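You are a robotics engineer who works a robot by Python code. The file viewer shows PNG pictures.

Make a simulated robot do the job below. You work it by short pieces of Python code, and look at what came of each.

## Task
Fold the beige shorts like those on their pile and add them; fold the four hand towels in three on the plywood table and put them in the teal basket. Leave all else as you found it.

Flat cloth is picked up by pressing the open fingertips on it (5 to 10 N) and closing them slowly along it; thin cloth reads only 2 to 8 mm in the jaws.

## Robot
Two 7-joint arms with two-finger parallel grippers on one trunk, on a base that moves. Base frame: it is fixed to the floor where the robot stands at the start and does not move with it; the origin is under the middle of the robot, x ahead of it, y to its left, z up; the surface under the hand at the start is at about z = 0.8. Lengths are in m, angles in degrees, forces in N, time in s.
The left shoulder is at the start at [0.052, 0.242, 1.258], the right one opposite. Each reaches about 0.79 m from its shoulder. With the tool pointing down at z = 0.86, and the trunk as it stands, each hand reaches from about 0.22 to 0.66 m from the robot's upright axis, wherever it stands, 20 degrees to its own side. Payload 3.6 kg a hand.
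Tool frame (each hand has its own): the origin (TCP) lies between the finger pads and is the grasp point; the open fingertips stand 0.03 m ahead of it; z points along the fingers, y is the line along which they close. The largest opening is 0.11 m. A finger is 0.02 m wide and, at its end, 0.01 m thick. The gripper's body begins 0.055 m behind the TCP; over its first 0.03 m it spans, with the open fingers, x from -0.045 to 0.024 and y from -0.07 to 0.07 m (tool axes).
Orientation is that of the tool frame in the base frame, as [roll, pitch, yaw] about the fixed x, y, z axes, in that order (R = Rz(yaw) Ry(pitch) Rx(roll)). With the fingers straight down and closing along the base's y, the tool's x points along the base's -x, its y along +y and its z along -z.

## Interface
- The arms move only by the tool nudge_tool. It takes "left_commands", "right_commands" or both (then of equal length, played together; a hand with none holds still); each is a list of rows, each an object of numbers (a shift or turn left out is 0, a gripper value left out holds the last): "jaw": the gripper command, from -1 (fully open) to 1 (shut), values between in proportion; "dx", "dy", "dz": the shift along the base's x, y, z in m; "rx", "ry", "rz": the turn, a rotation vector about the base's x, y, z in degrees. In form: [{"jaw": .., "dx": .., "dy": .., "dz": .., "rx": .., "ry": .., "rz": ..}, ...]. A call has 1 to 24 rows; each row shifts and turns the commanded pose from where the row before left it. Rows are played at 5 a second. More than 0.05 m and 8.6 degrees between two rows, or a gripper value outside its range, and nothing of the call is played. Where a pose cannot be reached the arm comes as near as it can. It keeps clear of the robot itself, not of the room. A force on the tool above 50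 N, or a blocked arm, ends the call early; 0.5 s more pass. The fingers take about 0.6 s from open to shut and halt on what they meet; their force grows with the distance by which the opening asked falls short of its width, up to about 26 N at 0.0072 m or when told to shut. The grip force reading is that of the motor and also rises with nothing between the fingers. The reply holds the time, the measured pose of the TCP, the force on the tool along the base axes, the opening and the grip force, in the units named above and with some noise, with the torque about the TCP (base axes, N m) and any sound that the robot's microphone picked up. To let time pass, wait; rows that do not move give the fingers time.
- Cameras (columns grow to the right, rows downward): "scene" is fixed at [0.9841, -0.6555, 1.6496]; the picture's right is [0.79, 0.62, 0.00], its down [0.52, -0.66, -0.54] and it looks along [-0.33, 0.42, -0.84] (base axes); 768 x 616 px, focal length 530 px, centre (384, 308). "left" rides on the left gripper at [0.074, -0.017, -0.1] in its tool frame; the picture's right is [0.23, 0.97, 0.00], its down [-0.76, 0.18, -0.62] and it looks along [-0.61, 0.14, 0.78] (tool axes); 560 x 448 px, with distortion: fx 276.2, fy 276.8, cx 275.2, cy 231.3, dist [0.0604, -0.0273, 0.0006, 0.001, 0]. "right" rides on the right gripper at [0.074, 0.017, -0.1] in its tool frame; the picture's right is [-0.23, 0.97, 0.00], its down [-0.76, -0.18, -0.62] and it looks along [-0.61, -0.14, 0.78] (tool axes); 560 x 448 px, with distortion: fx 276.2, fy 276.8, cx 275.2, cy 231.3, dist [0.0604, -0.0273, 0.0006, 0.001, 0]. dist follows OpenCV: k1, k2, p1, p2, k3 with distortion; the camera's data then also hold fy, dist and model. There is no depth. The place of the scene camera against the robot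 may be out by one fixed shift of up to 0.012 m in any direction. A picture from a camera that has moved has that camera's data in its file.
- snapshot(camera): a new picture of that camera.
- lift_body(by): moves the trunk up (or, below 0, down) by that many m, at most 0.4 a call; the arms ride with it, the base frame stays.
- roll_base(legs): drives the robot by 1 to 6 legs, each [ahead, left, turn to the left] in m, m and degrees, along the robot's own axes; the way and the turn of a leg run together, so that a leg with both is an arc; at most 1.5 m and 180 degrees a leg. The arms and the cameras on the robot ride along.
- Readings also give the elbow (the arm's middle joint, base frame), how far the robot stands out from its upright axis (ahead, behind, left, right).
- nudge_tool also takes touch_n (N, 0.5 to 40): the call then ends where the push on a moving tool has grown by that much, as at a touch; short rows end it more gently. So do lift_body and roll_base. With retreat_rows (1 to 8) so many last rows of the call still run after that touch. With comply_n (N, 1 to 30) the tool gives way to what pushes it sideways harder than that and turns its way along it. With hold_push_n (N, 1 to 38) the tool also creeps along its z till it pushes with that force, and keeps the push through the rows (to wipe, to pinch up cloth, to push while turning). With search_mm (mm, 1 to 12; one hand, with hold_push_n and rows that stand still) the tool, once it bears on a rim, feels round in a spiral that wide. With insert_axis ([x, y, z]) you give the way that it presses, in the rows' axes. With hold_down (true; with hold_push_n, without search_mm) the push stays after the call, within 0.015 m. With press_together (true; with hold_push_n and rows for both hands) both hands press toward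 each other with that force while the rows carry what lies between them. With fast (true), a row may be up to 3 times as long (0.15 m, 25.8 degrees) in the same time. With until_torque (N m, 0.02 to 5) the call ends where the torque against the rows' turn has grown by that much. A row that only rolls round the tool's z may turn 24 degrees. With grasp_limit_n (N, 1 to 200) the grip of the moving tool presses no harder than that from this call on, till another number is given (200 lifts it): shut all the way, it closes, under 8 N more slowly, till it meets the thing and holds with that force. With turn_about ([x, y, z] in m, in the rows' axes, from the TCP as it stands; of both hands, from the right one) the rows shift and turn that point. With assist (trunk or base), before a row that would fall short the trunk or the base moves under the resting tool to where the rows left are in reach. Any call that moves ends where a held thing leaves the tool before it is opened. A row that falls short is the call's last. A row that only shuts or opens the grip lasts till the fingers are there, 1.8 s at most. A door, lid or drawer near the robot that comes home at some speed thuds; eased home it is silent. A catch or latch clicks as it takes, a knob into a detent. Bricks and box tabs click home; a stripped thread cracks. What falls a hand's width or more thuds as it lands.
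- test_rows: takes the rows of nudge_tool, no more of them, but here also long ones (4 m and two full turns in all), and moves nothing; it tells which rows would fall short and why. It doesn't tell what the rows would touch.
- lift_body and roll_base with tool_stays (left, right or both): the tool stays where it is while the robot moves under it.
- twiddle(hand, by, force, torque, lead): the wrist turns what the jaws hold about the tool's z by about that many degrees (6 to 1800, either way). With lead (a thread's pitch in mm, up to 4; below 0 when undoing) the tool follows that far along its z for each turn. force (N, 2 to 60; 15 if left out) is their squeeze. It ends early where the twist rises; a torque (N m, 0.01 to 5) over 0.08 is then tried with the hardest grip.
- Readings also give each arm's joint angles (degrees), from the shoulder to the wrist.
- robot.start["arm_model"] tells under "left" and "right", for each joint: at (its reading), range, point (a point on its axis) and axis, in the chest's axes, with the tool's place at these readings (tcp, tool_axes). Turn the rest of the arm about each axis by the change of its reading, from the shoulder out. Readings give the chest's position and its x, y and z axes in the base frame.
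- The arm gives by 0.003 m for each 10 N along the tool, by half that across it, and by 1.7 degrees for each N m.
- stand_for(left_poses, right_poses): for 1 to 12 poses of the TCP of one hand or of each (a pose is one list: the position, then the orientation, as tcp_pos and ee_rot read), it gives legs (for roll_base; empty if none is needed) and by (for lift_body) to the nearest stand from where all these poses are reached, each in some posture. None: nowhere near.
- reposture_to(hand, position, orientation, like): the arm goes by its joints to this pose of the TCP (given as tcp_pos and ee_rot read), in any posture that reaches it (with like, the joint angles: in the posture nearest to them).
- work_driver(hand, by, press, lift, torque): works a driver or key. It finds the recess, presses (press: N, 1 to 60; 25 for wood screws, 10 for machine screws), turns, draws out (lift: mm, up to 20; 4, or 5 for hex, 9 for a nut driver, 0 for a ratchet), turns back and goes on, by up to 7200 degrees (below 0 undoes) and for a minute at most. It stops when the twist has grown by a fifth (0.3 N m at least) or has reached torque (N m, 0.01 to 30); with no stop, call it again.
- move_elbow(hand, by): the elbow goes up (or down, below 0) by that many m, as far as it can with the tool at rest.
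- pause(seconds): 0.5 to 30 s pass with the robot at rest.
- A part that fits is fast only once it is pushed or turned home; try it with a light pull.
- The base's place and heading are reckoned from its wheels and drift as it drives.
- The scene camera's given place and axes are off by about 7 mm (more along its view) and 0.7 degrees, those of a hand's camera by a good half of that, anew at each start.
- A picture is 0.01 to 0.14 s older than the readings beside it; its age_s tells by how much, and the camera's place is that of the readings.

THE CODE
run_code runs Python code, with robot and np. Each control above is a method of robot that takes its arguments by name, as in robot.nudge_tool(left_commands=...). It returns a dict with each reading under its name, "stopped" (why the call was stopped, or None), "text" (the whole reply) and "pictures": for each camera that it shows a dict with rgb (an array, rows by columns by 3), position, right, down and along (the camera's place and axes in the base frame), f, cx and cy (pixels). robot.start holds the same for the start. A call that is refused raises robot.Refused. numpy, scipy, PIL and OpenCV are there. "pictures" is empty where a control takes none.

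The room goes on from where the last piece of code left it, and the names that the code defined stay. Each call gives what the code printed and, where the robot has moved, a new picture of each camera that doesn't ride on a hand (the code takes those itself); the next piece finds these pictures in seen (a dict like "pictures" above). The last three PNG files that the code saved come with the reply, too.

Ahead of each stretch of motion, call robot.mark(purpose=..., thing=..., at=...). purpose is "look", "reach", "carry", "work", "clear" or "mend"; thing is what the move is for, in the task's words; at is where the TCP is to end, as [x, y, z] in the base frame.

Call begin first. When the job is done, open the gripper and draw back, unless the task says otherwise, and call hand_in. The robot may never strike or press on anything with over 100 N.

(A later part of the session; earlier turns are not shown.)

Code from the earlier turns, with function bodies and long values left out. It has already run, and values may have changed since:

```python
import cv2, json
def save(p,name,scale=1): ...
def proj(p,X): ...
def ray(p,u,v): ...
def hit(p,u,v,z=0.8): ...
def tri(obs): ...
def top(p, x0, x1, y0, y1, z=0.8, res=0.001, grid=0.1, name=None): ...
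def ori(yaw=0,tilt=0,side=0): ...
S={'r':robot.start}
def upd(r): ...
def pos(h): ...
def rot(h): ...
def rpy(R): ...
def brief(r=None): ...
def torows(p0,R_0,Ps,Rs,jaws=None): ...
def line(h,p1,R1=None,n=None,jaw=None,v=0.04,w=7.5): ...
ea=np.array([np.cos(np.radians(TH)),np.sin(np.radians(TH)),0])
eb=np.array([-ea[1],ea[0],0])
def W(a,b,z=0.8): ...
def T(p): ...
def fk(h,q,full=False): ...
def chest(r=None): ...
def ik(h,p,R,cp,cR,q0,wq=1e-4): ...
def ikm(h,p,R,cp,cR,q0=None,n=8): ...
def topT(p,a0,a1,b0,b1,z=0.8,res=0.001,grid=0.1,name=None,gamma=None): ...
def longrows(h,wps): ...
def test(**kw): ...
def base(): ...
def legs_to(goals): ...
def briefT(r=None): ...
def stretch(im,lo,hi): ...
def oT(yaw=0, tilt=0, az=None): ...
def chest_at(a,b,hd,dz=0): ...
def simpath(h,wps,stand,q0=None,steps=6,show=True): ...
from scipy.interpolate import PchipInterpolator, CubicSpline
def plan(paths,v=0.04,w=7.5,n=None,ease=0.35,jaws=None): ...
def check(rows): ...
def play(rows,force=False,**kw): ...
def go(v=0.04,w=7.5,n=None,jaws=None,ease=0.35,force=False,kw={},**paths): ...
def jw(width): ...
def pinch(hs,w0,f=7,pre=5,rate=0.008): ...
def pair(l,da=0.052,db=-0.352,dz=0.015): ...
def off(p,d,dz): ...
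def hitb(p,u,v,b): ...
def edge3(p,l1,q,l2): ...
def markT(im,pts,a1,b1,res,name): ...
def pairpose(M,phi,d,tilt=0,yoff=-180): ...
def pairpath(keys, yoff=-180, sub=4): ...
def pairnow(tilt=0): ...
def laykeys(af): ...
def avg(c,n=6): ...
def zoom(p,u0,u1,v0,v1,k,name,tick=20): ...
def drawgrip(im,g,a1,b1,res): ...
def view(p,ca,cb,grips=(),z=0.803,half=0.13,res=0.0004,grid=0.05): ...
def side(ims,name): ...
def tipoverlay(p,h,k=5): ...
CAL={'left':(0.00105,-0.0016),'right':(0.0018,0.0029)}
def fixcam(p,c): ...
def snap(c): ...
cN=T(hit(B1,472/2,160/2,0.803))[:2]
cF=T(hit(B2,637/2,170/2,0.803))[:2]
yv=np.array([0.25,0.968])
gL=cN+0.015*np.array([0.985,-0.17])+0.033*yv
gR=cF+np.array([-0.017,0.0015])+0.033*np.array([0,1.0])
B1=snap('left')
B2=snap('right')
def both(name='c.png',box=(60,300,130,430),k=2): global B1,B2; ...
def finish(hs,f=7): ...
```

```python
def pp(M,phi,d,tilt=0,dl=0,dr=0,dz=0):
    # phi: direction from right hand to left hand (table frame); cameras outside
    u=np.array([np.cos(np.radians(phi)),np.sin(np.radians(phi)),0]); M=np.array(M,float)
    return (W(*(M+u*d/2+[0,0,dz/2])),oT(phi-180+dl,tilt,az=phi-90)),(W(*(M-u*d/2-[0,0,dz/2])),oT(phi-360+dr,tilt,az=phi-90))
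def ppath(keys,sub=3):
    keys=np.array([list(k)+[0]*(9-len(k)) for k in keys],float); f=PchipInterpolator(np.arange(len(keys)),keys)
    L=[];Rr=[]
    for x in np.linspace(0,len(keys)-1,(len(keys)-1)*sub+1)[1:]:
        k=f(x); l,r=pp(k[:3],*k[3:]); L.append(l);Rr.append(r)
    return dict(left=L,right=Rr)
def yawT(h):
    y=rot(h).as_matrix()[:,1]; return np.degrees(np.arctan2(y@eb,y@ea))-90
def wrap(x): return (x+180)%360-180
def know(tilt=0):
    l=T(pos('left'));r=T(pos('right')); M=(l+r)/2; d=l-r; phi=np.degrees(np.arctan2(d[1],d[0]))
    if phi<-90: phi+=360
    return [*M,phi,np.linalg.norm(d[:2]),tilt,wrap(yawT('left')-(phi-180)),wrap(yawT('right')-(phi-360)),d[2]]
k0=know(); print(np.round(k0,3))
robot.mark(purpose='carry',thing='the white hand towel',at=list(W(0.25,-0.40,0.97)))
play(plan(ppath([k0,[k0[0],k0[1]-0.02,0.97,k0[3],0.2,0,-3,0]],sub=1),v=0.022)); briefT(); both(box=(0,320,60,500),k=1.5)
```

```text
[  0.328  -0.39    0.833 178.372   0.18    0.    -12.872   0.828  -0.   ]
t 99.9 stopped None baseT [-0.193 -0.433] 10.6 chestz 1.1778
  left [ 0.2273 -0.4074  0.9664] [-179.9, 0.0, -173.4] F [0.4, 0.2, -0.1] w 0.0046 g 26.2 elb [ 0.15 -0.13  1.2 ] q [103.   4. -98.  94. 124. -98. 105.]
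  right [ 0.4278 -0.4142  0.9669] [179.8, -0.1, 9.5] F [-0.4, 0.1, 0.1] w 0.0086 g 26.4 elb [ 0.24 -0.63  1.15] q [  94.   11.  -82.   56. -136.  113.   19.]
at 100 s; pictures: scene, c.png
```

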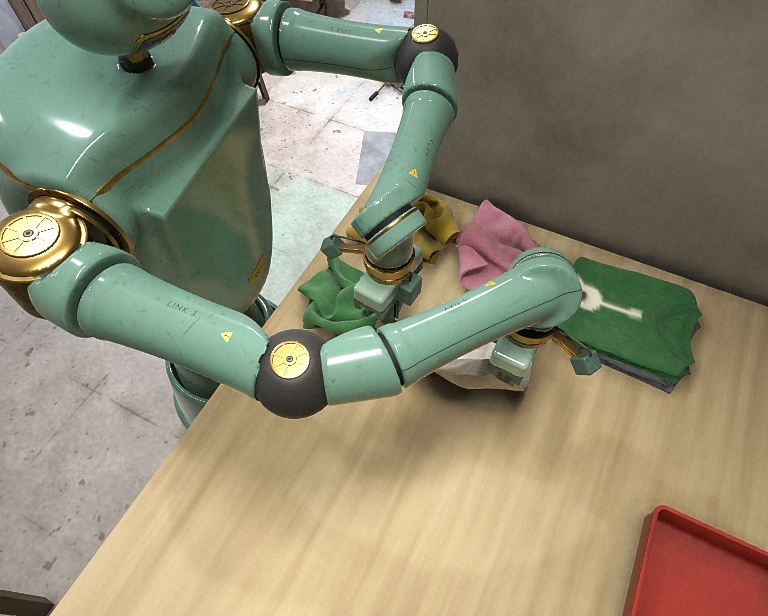

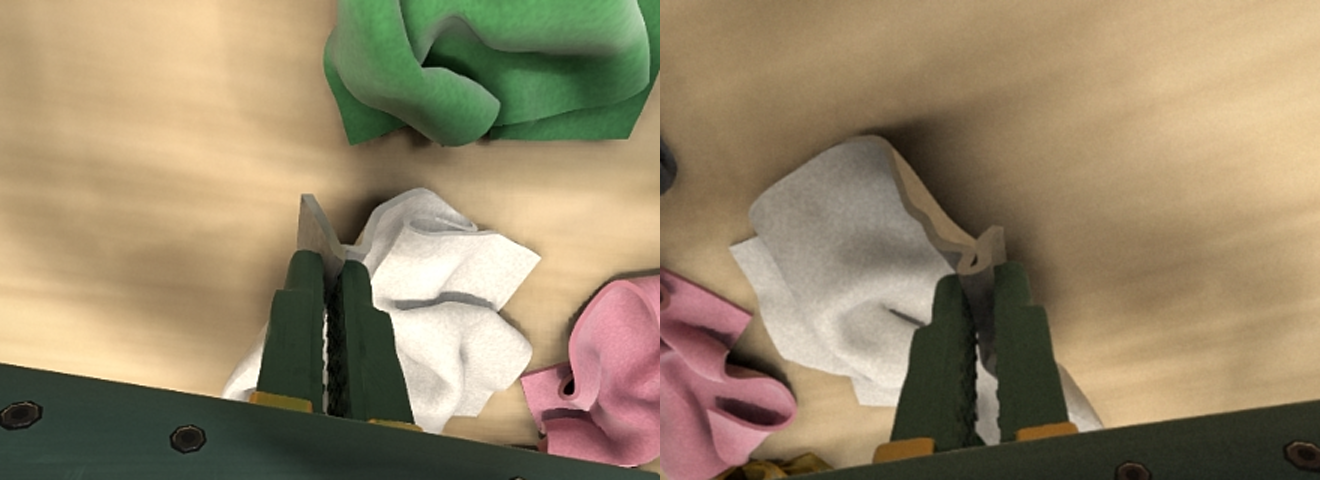

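```python
k0=know()
robot.mark(purpose='carry',thing='the white hand towel',at=list(W(0.30,-0.30,1.17)))
play(plan(ppath([k0,[0.325,-0.41,1.11,172,0.215],[0.32,-0.40,1.17,135,0.225],[0.32,-0.39,1.17,100,0.23]]),v=0.03,w=7)); briefT(); both(box=(0,320,0,560),k=1.3)
```

```text
t 104.0 stopped None baseT [-0.193 -0.433] 10.6 chestz 1.1783
  left [ 0.3011 -0.277   1.1699] [179.8, -0.1, 111.7] F [0.6, -0.7, -0.2] w 0.0044 g 26.1 elb [ 0.12 -0.07  1.27] q [ 115.   15.  -79.   76.  154. -138.   27.]
  right [ 0.3403 -0.5033  1.1695] [-180.0, 0.0, -68.5] F [-0.8, 1.1, 0.1] w 0.0053 g 26.1 elb [ 0.21 -0.74  1.26] q [ 114.   31.  -79.   86. -133.  142.   93.]
at 104 s; pictures: scene, c.png
```

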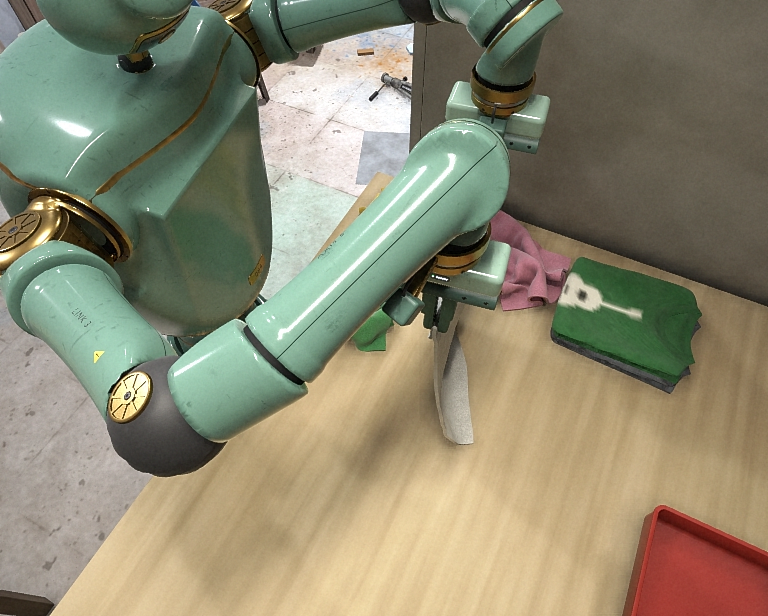

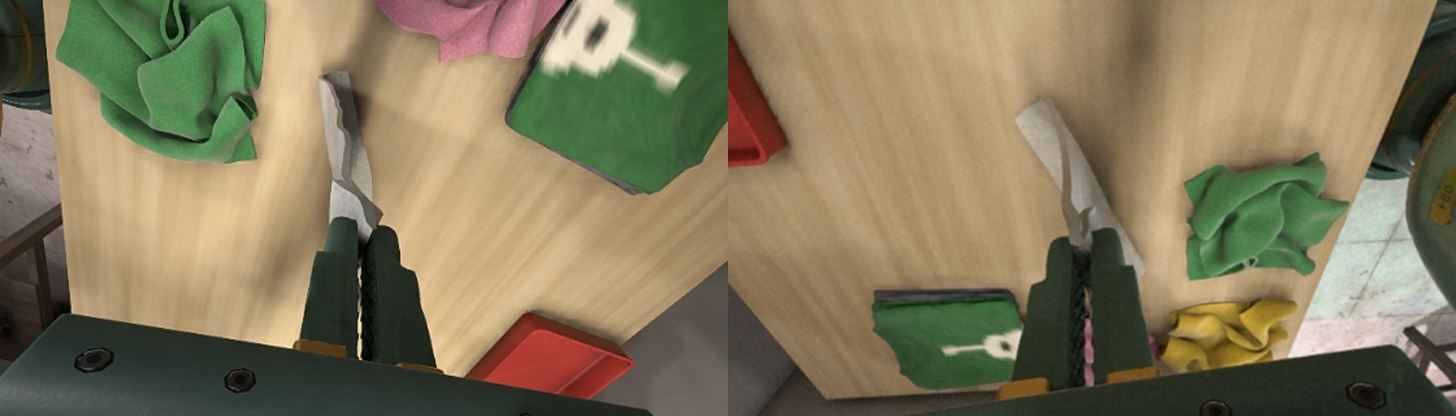

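```python
s6=snap('scene'); B1=snap('left');B2=snap('right')
zoom(B1,200,340,30,220,5,'l.png'); zoom(B2,200,340,50,240,5,'r.png'); zoom(s6,380,520,280,460,5,'c.png')
print(S['r']['left_force'],S['r']['right_force'])
```

```text
[0.6, -0.7, -0.2] [-0.8, 1.1, 0.1]
at 105 s; pictures: l.png, r.png, c.png
```

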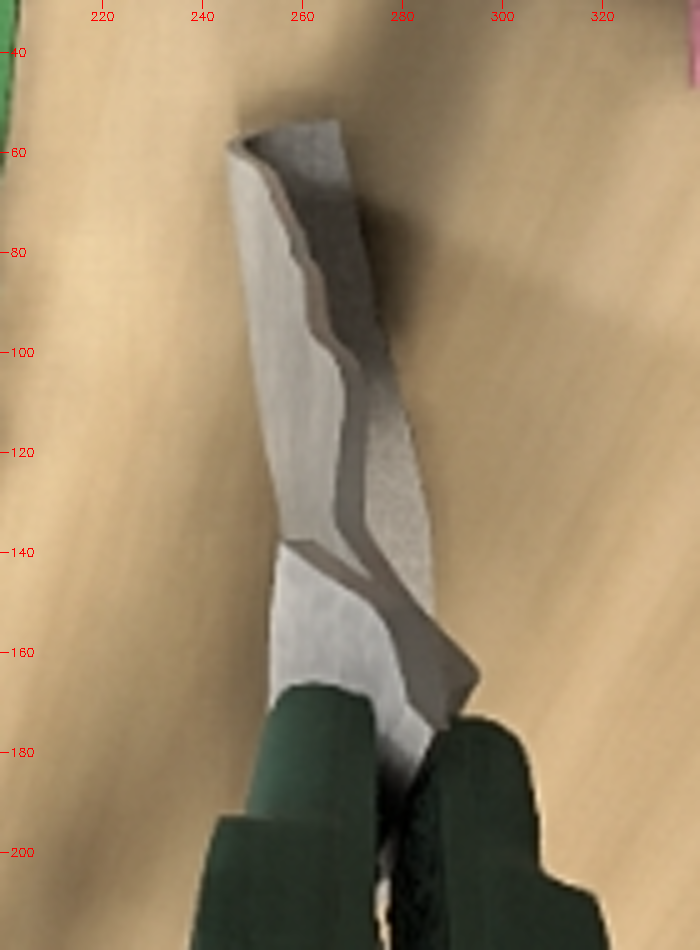

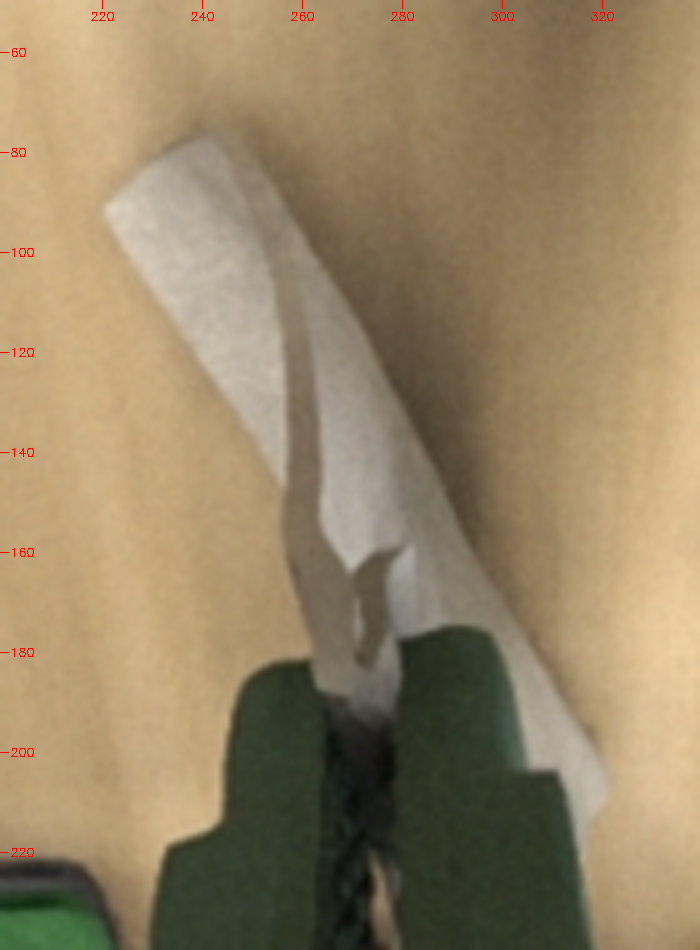

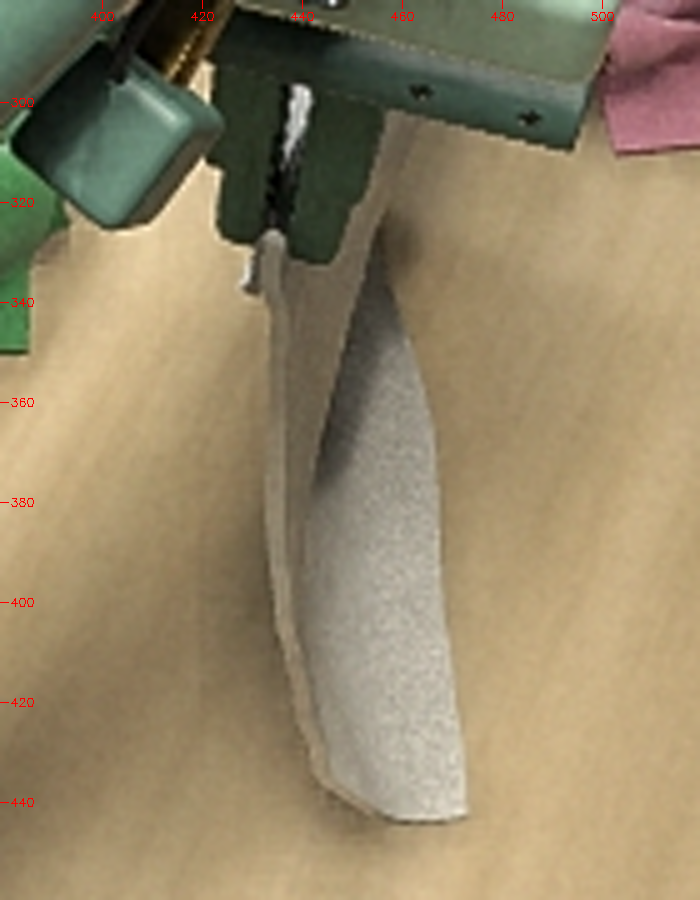

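```python
print('bottom right',T(hit(B2,220,91,0.803)),T(hit(s6,473,443,0.803)),'bottom left',T(hit(B1,267,54,0.803)))
stf=(-0.20,-0.69,0,-0.08)
for h,sg,yw in [('left',1,-90),('right',-1,-270)]:
    b=-0.69+sg*0.113
    simpath(h,[(W(0.35,b,1.24),oT(yw,10)),(W(0.45,b,1.23),oT(yw,28)),(W(0.42,b,1.19),oT(yw,22)),(W(0.25,b,1.04),oT(yw,8)),(W(0.11,b,0.92),oT(yw)),(W(0.24,b,0.86),oT(yw)),(W(0.385,b,0.83),oT(yw))],stf)
```

```text
bottom right [ 0.42658831 -0.48751108  0.803     ] [ 0.43804398 -0.49694398  0.803     ] bottom left [ 0.28158876 -0.26018453  0.803     ]
left [ 0.35 -0.58  1.24] err 0.000/0.000 [ 116.   15.  -75.   62.  147. -143.   15.] elb [ 0.14 -0.39  1.29] wr [ 0.32 -0.58  1.43]
left [ 0.45 -0.58  1.23] err 0.000/0.000 [ 108.    8.  -65.   49.  104. -120.  -13.] elb [ 0.15 -0.43  1.26] wr [ 0.36 -0.58  1.4 ]
left [ 0.42 -0.58  1.19] err 0.000/0.000 [ 104.   13.  -65.   60.  113. -128.   -2.] elb [ 0.16 -0.41  1.24] wr [ 0.35 -0.58  1.37]
left [ 0.25 -0.58  1.04] err 0.000/0.000 [  92.   32.  -77.  109.  126. -124.   28.] elb [ 0.13 -0.31  1.17] wr [ 0.22 -0.58  1.23]
left [ 0.11 -0.58  0.92] err 0.000/0.000 [  76.   36.  -86.  132.  113. -117.   44.] elb [ 0.11 -0.29  1.09] wr [ 0.11 -0.58  1.11]
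left [ 0.24 -0.58  0.86] err 0.000/0.000 [  68.   30.  -79.  100.  103. -112.   15.] elb [ 0.11 -0.32  1.05] wr [ 0.24 -0.58  1.05]
left [ 0.38 -0.58  0.83] err 0.000/0.000 [  72.    9.  -72.   48.   95. -102.  -22.] elb [ 0.14 -0.43  1.06] wr [ 0.39 -0.58  1.02]
right [ 0.35 -0.8   1.24] err 0.000/0.000 [ 119.   16.  -81.   62. -136.  137.   87.] elb [ 0.13 -0.99  1.3 ] wr [ 0.32 -0.8   1.43]
right [ 0.45 -0.8   1.23] err 0.000/0.000 [ 113.   10.  -76.   49. -142.  113.   91.] elb [ 0.15 -0.96  1.28] wr [ 0.36 -0.8   1.4 ]
right [ 0.42 -0.8   1.19] err 0.000/0.000 [ 111.   15.  -79.   60. -139.  116.   96.] elb [ 0.15 -0.98  1.26] wr [ 0.35 -0.8   1.37]
right [ 0.25 -0.8   1.04] err 0.000/0.000 [  93.   32.  -78.  109. -139.  123.  123.] elb [ 0.13 -1.07  1.17] wr [ 0.22 -0.8   1.23]
right [ 0.11 -0.8   0.92] err 0.000/0.000 [  74.   36.  -83.  132. -148.  120.  143.] elb [ 0.1  -1.09  1.08] wr [ 0.11 -0.8   1.11]
right [ 0.24 -0.8   0.86] err 0.000/0.000 [  72.   30.  -84.  100. -144.  107.  126.] elb [ 0.11 -1.06  1.07] wr [ 0.24 -0.8   1.05]
right [ 0.38 -0.8   0.83] err 0.000/0.000 [  76.   10.  -82.   48. -137.   96.   99.] elb [ 0.15 -0.96  1.08] wr [ 0.38 -0.8   1.02]
at 105 s; pictures: none, as the robot has not moved
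```

```python
k0=know()
robot.mark(purpose='carry',thing='the white hand towel',at=list(W(0.37,-0.58,1.245)))
play(plan(ppath([k0,[0.355,-0.40,1.245,100.5,0.226,12]],sub=1),v=0.02)); briefT()
upd(robot.roll_base(legs=legs_to([(-0.205,-0.69,0)]))); briefT(); both(box=(0,320,0,560),k=1.3)
```

```text
t 106.1 stopped None baseT [-0.193 -0.433] 10.6 chestz 1.1777
  left [ 0.3339 -0.2897  1.2451] [168.1, 0.0, 111.2] F [0.2, -0.6, -0.4] w 0.0044 g 26.5 elb [ 0.11 -0.11  1.3 ] q [ 122.    9.  -76.   65.  148. -140.   22.]
  right [ 0.3755 -0.5111  1.2452] [-167.8, -0.1, -68.8] F [-0.7, 0.4, -0.3] w 0.0053 g 26.0 elb [ 0.2  -0.74  1.3 ] q [ 125.   30.  -82.   78. -133.  137.   89.]
t 108.7 stopped None baseT [-0.207 -0.692] -0.4 chestz 1.1776
  left [ 0.3382 -0.648   1.2446] [168.1, 0.1, 100.8] F [-0.2, -0.6, 0.0] w 0.0044 g 26.0 elb [ 0.15 -0.43  1.3 ] q [ 122.    9.  -76.   65.  147. -140.   22.]
  right [ 0.3381 -0.8741  1.2455] [-167.8, 0.1, -79.3] F [-0.6, 0.4, 0.0] w 0.0053 g 25.8 elb [ 0.12 -1.07  1.3 ] q [ 125.   30.  -82.   78. -133.  137.   89.]
at 109 s; pictures: scene, c.png
```

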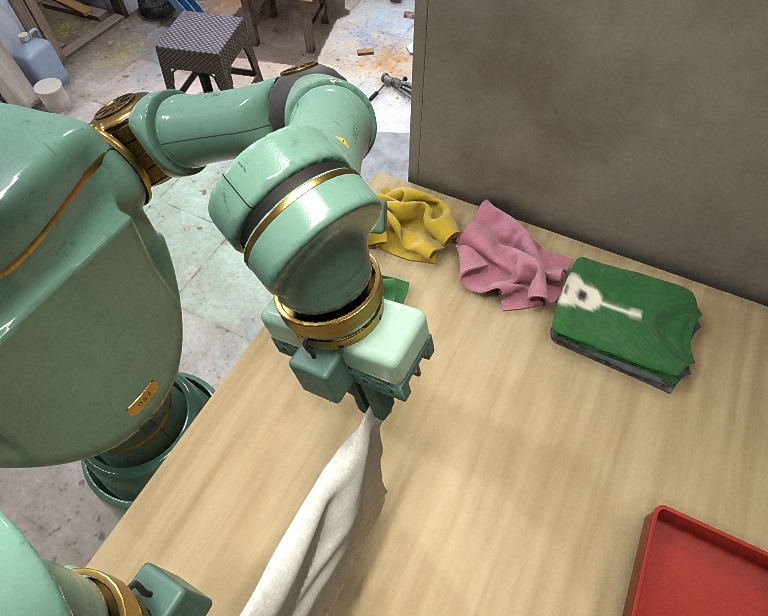

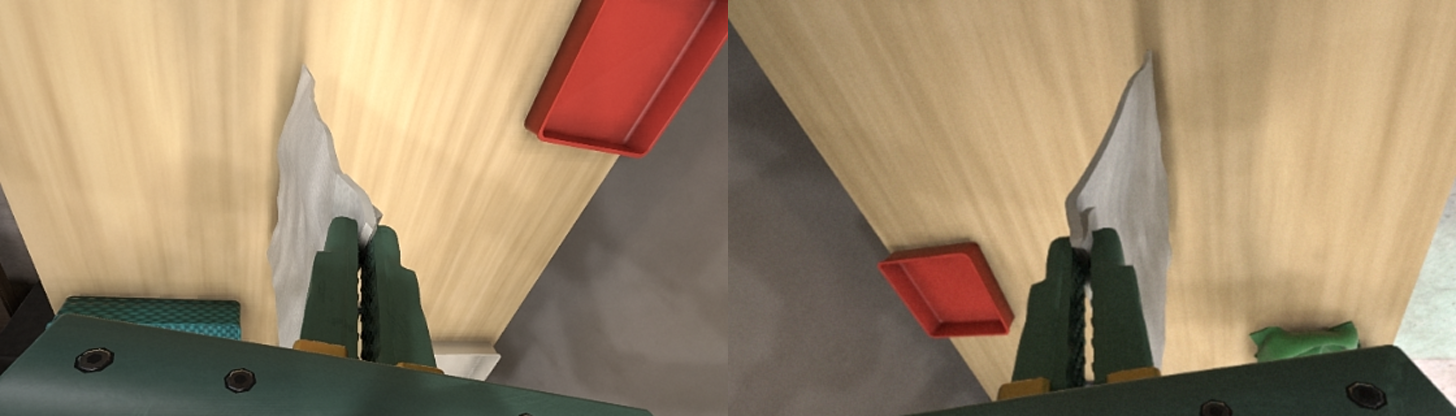

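```python
robot.mark(purpose='work',thing='the white hand towel',at=list(W(0.10,-0.58,0.92)))
k0=know(12); BM=-0.70; DD=0.227
play(plan(ppath([k0,[0.445,BM,1.24,90,DD,27]],sub=1),v=0.025))
k0=know(27)
play(plan(ppath([k0,[0.43,BM,1.20,90,DD,24],[0.375,BM,1.155,90,DD,18],[0.245,BM,1.04,90,DD,8],[0.10,BM,0.92,90,DD,0]]),v=0.025)); briefT(); both(box=(0,320,0,560),k=1.3)
s7=snap('scene'); topT(s7,0.0,0.55,-0.95,-0.45,z=0.803,res=0.0007,grid=0.05,name='t.png');
```

```text
t 116.7 stopped None baseT [-0.207 -0.692] -0.4 chestz 1.1778
  left [ 0.0989 -0.5866  0.9198] [179.8, 0.0, 101.4] F [0.3, -0.6, 0.1] w 0.0044 g 26.3 elb [ 0.13 -0.3   1.1 ] q [  82.   34.  -89.  137.  113. -116.   51.]
  right [ 0.0995 -0.813   0.9198] [179.9, 0.0, -79.0] F [-0.2, 0.5, 0.3] w 0.0051 g 26.5 elb [ 0.11 -1.1   1.07] q [  76.   38.  -82.  139. -150.  123.  146.]
at 117 s; pictures: scene, c.png, t.png
```

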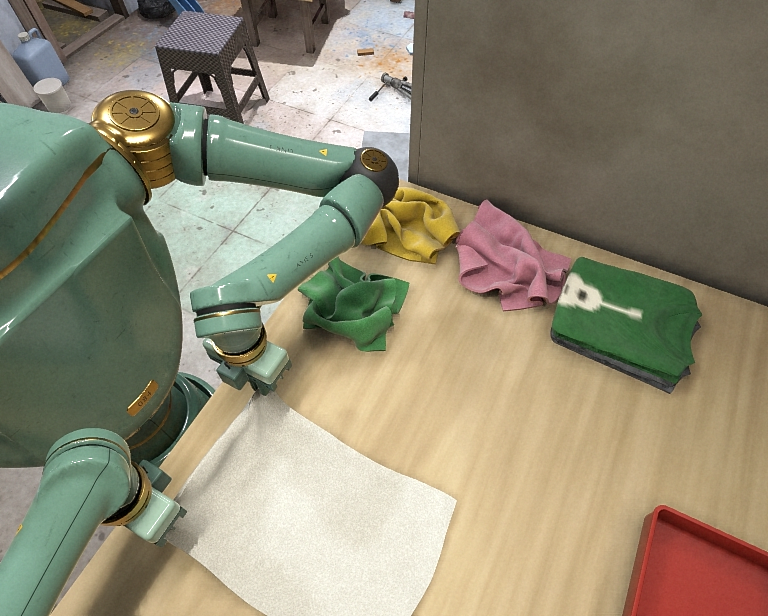

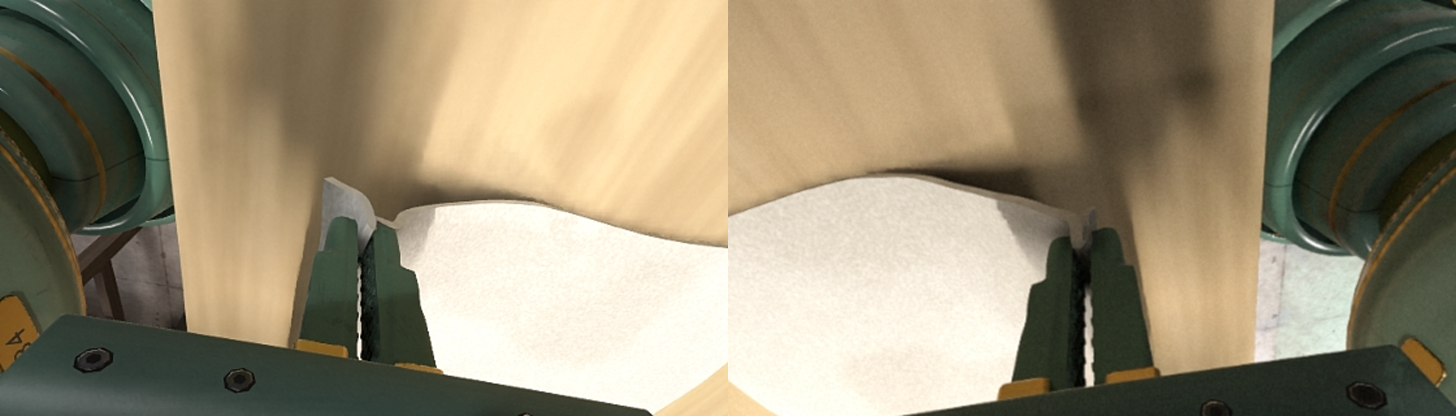

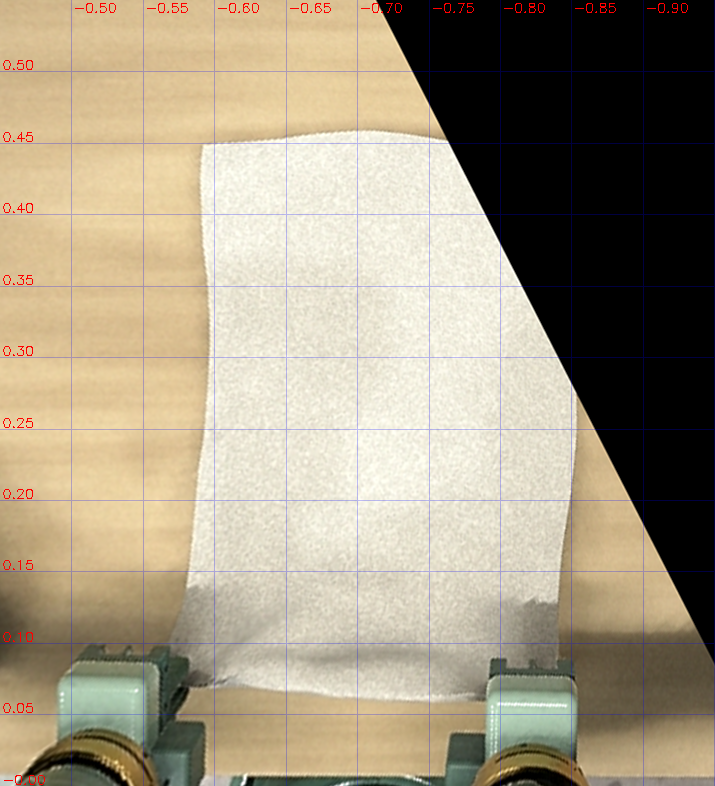

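```python
robot.mark(purpose='work',thing='the white hand towel',at=list(W(0.25,-0.59,0.853)))
k0=know()
play(plan(ppath([k0,[0.16,BM-0.003,0.913,90,DD],[0.222,BM-0.005,0.884,90,DD],[0.25,BM-0.005,0.855,90,DD]]),v=0.018)); briefT(); both(box=(0,320,0,560),k=1.3)
s7=snap('scene'); topT(s7,0.0,0.55,-0.95,-0.45,z=0.803,res=0.0007,grid=0.05,name='t.png');
```

```text
t 119.6 stopped None baseT [-0.207 -0.692] -0.4 chestz 1.1777
  left [ 0.2502 -0.5913  0.8555] [-179.7, 0.0, 101.2] F [0.3, -0.5, -0.5] w 0.0044 g 26.3 elb [ 0.13 -0.33  1.05] q [  72.   28.  -80.  101.  103. -112.   17.]
  right [ 0.2502 -0.8187  0.8554] [-179.8, 0.1, -78.5] F [-0.8, 0.2, 0.7] w 0.0051 g 26.6 elb [ 0.12 -1.08  1.06] q [  74.   33.  -82.  104. -146.  108.  124.]
at 120 s; pictures: scene, c.png, t.png
```

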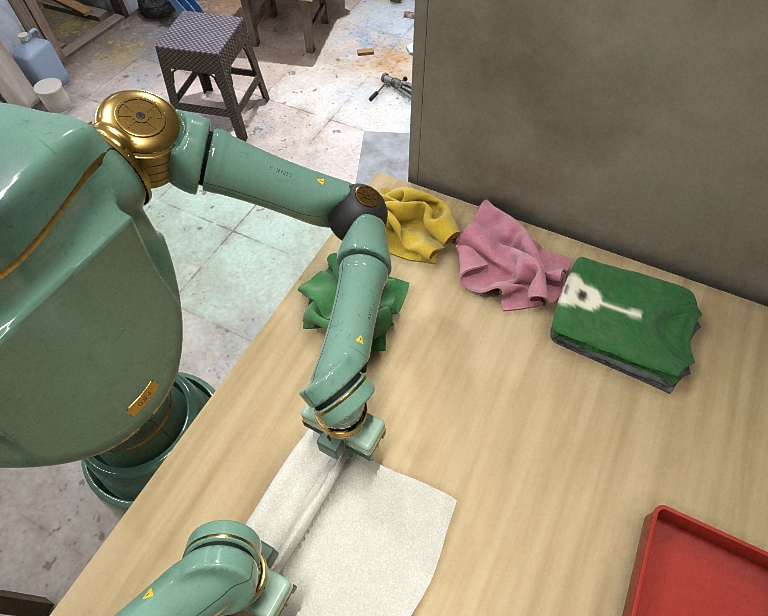

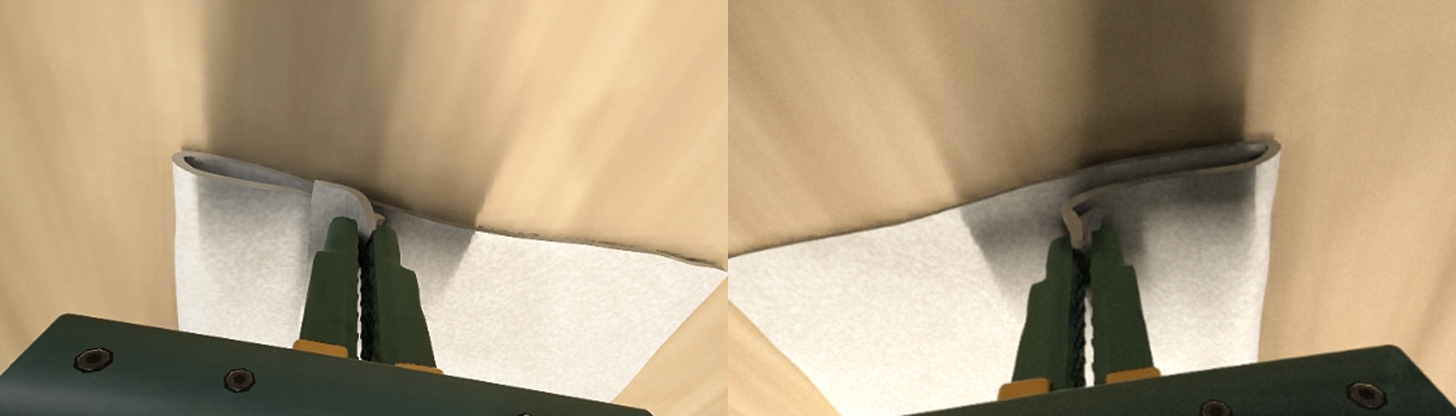

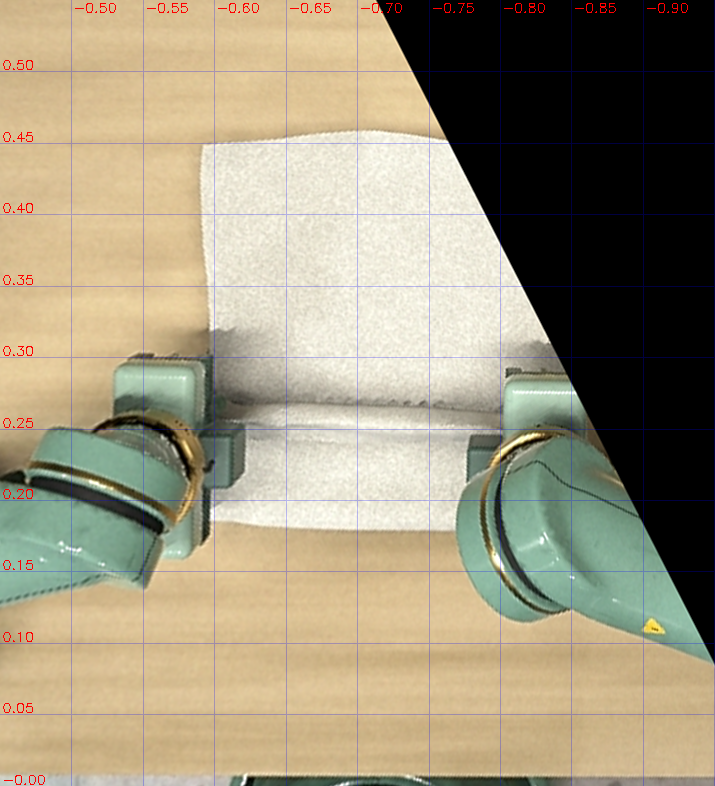

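```python
robot.mark(purpose='clear',thing='the white hand towel',at=list(W(0.29,-0.59,0.89)))
k0=know()
js=lambda s: jw(min(0.06,0.008+0.052*s/0.3))
rows=plan(ppath([k0,[0.268,k0[1],0.866,90,DD],[0.31,k0[1],0.89,90,DD],[0.398,k0[1]-0.002,0.895,90,0.22]],sub=2),v=0.016,ease=0.3,jaws={'left':js,'right':js})
play(rows); briefT(); both(box=(0,320,0,560),k=1.3)
side([view(B1,0.33,-0.63,half=0.18,res=0.0006),view(B2,0.33,-0.78,half=0.18,res=0.0006)],'t.png')
```

```text
t 122.4 stopped None baseT [-0.207 -0.692] -0.4 chestz 1.1776
  left [ 0.3982 -0.5971  0.8952] [180.0, 0.1, 101.1] F [0.1, -0.4, 0.3] w 0.0595 g 0.1 elb [ 0.17 -0.42  1.09] q [  81.   11.  -72.   57.  104. -112.  -10.]
  right [ 0.3973 -0.8169  0.8955] [179.7, -0.2, -79.1] F [-0.4, 0.3, 0.1] w 0.0602 g 0.1 elb [ 0.17 -0.99  1.1 ] q [  85.   16.  -81.   60. -138.  106.  100.]
at 122 s; pictures: scene, c.png, t.png
```

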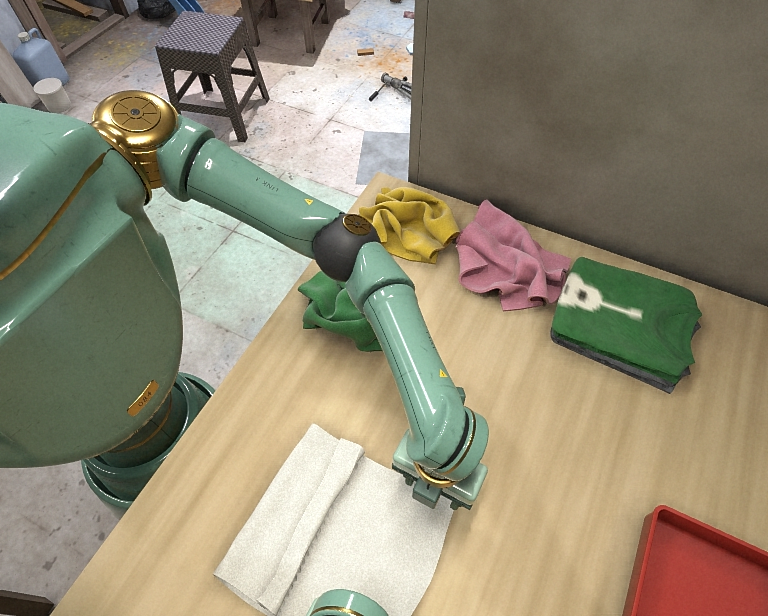

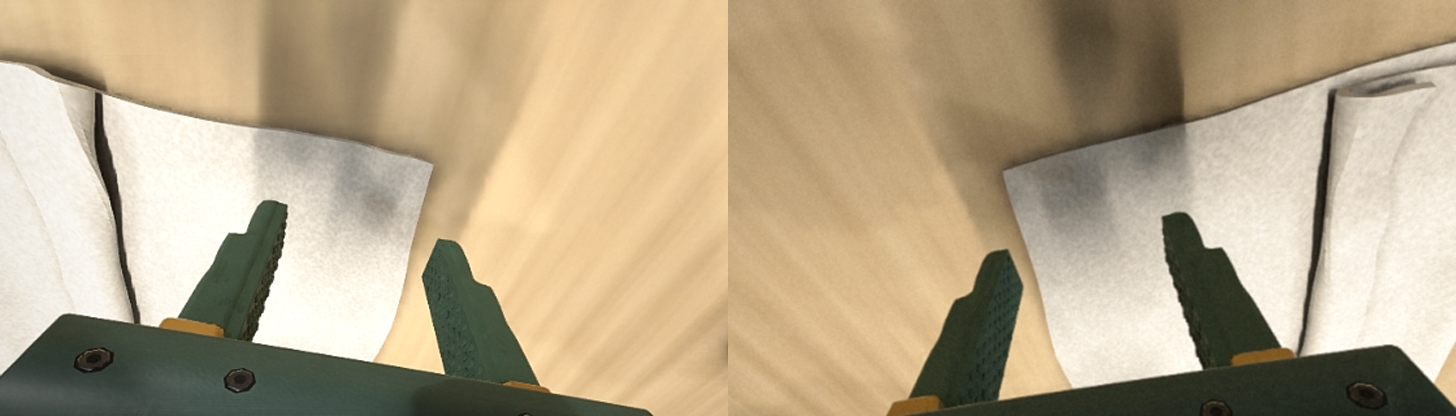

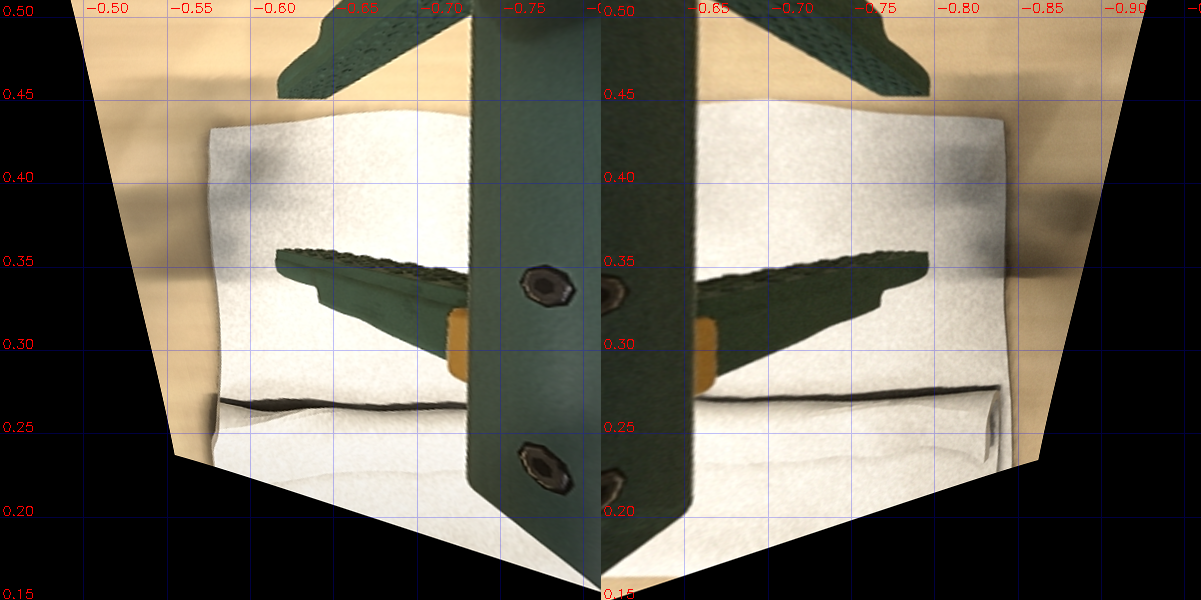

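```python
robot.mark(purpose='mend',thing='the white hand towel',at=list(W(0.245,-0.625,0.838)))
k0=know()
play(plan(ppath([k0,[0.27,-0.708,0.885,90,0.17],[0.246,-0.708,0.846,90,0.17]],sub=2),v=0.025))
r=upd(robot.nudge_tool(left_commands=[{'dz':0}]*5,right_commands=[{'dz':0}]*5,hold_push_n=2)); briefT(); both()
```

```text
t 125.8 stopped None baseT [-0.207 -0.692] -0.4 chestz 1.1771
  left [ 0.2465 -0.6236  0.8428] [-180.0, -0.2, 101.2] F [0.2, -0.2, 0.1] w 0.0595 g 0.0 elb [ 0.14 -0.36  1.04] q [  71.   23.  -81.   98.  101. -112.   19.]
  right [ 0.2471 -0.7929  0.8458] [-179.8, 0.3, -78.6] F [0.0, 0.2, 1.5] w 0.0602 g 0.4 elb [ 0.13 -1.06  1.05] q [  74.   29.  -83.  102. -147.  107.  127.]
at 126 s; pictures: scene, c.png
```

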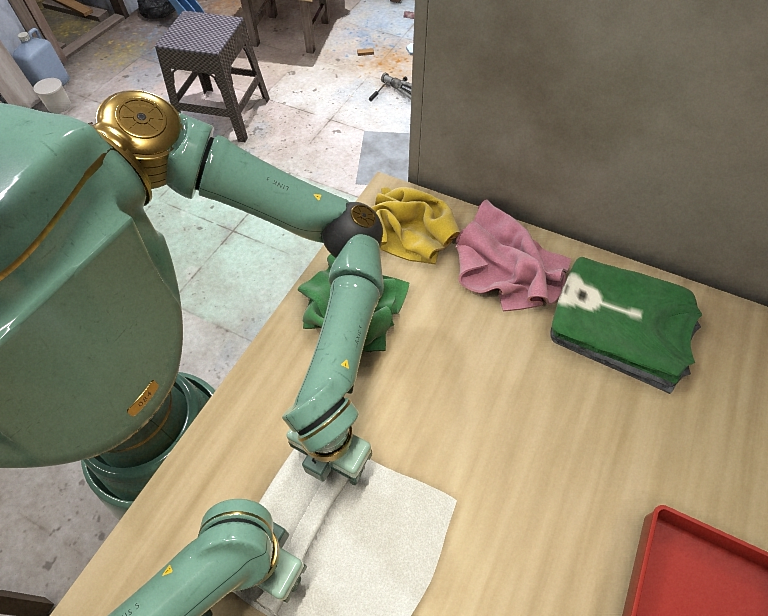

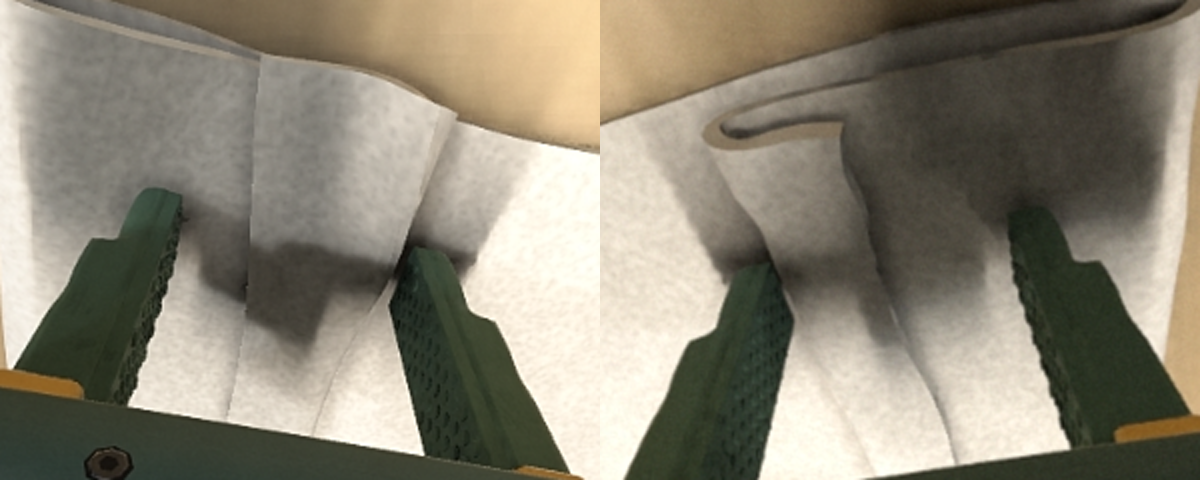

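```python
go(v=0.005,ease=0,left=[(W(0.254,-0.6236,0.8425),oT(-90)),(W(0.256,-0.6236,0.8385),oT(-90))],right=[(W(0.256,-0.793,0.8445),oT(-270)),(W(0.259,-0.793,0.839),oT(-270))]); briefT(); both()
```

```text
t 127.3 stopped None baseT [-0.207 -0.692] -0.4 chestz 1.1771
  left [ 0.2555 -0.6235  0.8382] [-179.9, -0.2, 101.2] F [0.2, 0.3, 0.5] w 0.0595 g 0.1 elb [ 0.14 -0.36  1.04] q [  71.   22.  -80.   95.  100. -111.   17.]
  right [ 0.258  -0.7928  0.8391] [179.9, -0.4, -78.7] F [-0.2, -0.1, 0.4] w 0.0602 g 0.1 elb [ 0.13 -1.05  1.05] q [  74.   28.  -84.   98. -147.  107.  126.]
at 128 s; pictures: scene, c.png
```

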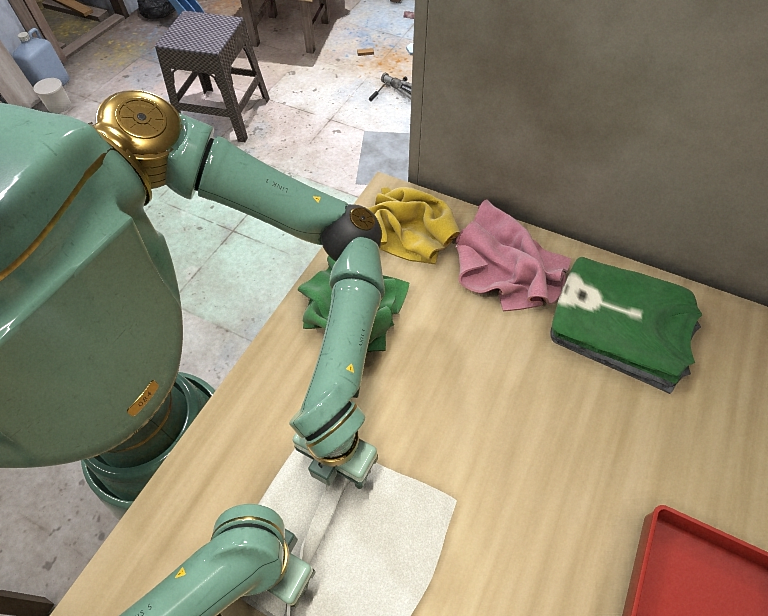

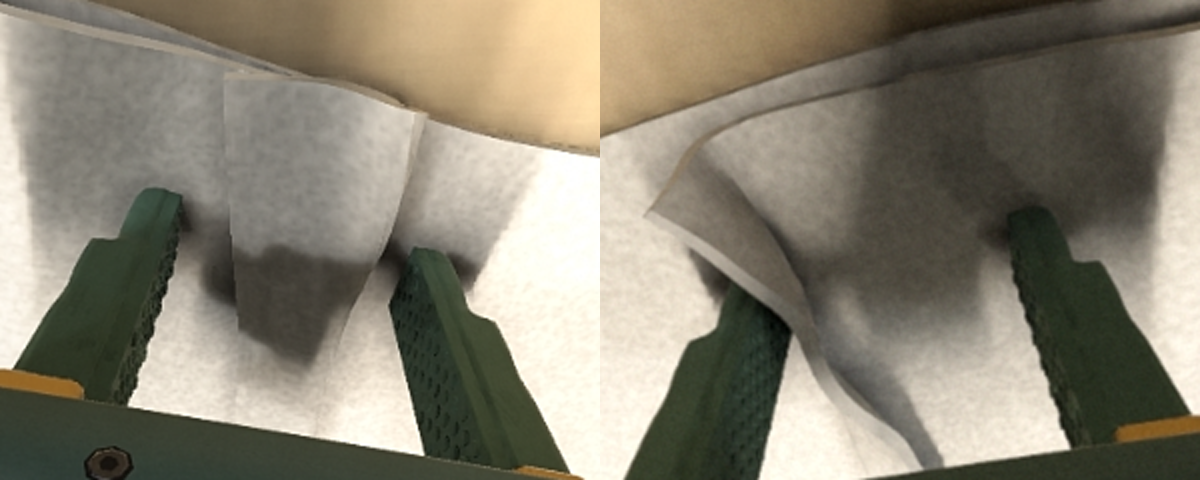

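```python
robot.mark(purpose='mend',thing='the white hand towel',at=list(W(0.335,-0.6235,0.845)))
go(v=0.01,ease=0.2,left=[(W(0.30,-0.6235,0.8383),None),(W(0.335,-0.6235,0.842),None)],right=[(W(0.30,-0.793,0.8395),None),(W(0.335,-0.793,0.843),None)]); briefT(); both()
```

```text
t 129.9 stopped None baseT [-0.207 -0.692] -0.4 chestz 1.1771
  left [ 0.3358 -0.623   0.8421] [-179.8, -0.2, 101.2] F [0.0, -0.2, 0.3] w 0.0595 g 0.1 elb [ 0.15 -0.4   1.05] q [  74.   14.  -76.   73.  100. -109.    1.]
  right [ 0.3357 -0.7931  0.8423] [-179.9, -0.2, -78.7] F [-0.2, 0.1, 0.3] w 0.0602 g 0.1 elb [ 0.15 -1.01  1.07] q [  77.   20.  -82.   77. -142.  103.  113.]
at 130 s; pictures: scene, c.png
```

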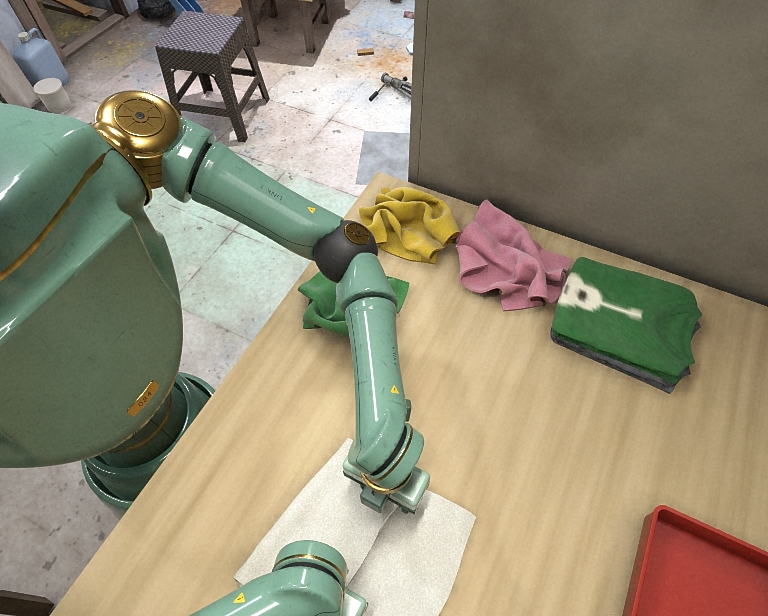

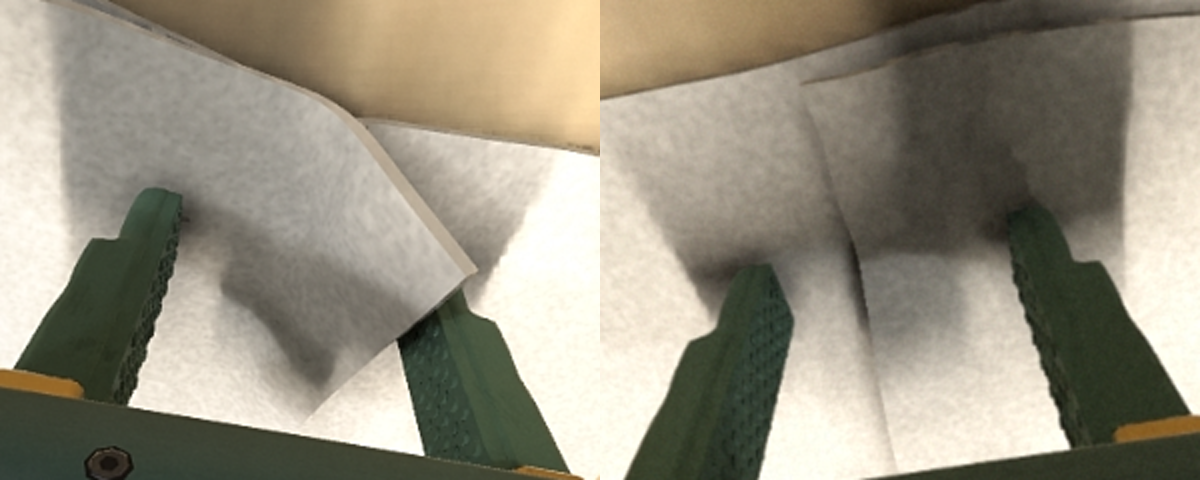

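```python
robot.mark(purpose='reach',thing='the white hand towel',at=list(W(0.41,-0.60,0.895)))
go(v=0.018,left=[(W(0.36,-0.62,0.865),None),(W(0.41,-0.605,0.895),None)],right=[(W(0.36,-0.80,0.865),None),(W(0.41,-0.82,0.895),None)],jaws={'left':jw(0.05),'right':jw(0.05)}); briefT(); both(box=(0,320,0,560),k=1.3)
side([view(B1,0.36,-0.63,half=0.18,res=0.0006),view(B2,0.36,-0.78,half=0.18,res=0.0006)],'t.png')
s7=snap('scene'); topT(s7,0.1,0.55,-0.95,-0.45,z=0.806,res=0.0007,grid=0.05,name='t2.png');
```

```text
t 131.6 stopped None baseT [-0.207 -0.692] -0.4 chestz 1.1771
  left [ 0.4099 -0.6049  0.8944] [-180.0, 0.2, 101.1] F [0.1, -0.3, 0.3] w 0.0505 g 0.1 elb [ 0.17 -0.44  1.09] q [  82.    7.  -71.   50.  102. -111.  -14.]
  right [ 0.4097 -0.8194  0.8948] [-180.0, -0.2, -78.7] F [-0.4, 0.1, 0.4] w 0.0503 g 0.0 elb [ 0.17 -0.98  1.11] q [  86.   14.  -82.   55. -136.  105.   97.]
at 132 s; pictures: scene, c.png, t.png, t2.png
```

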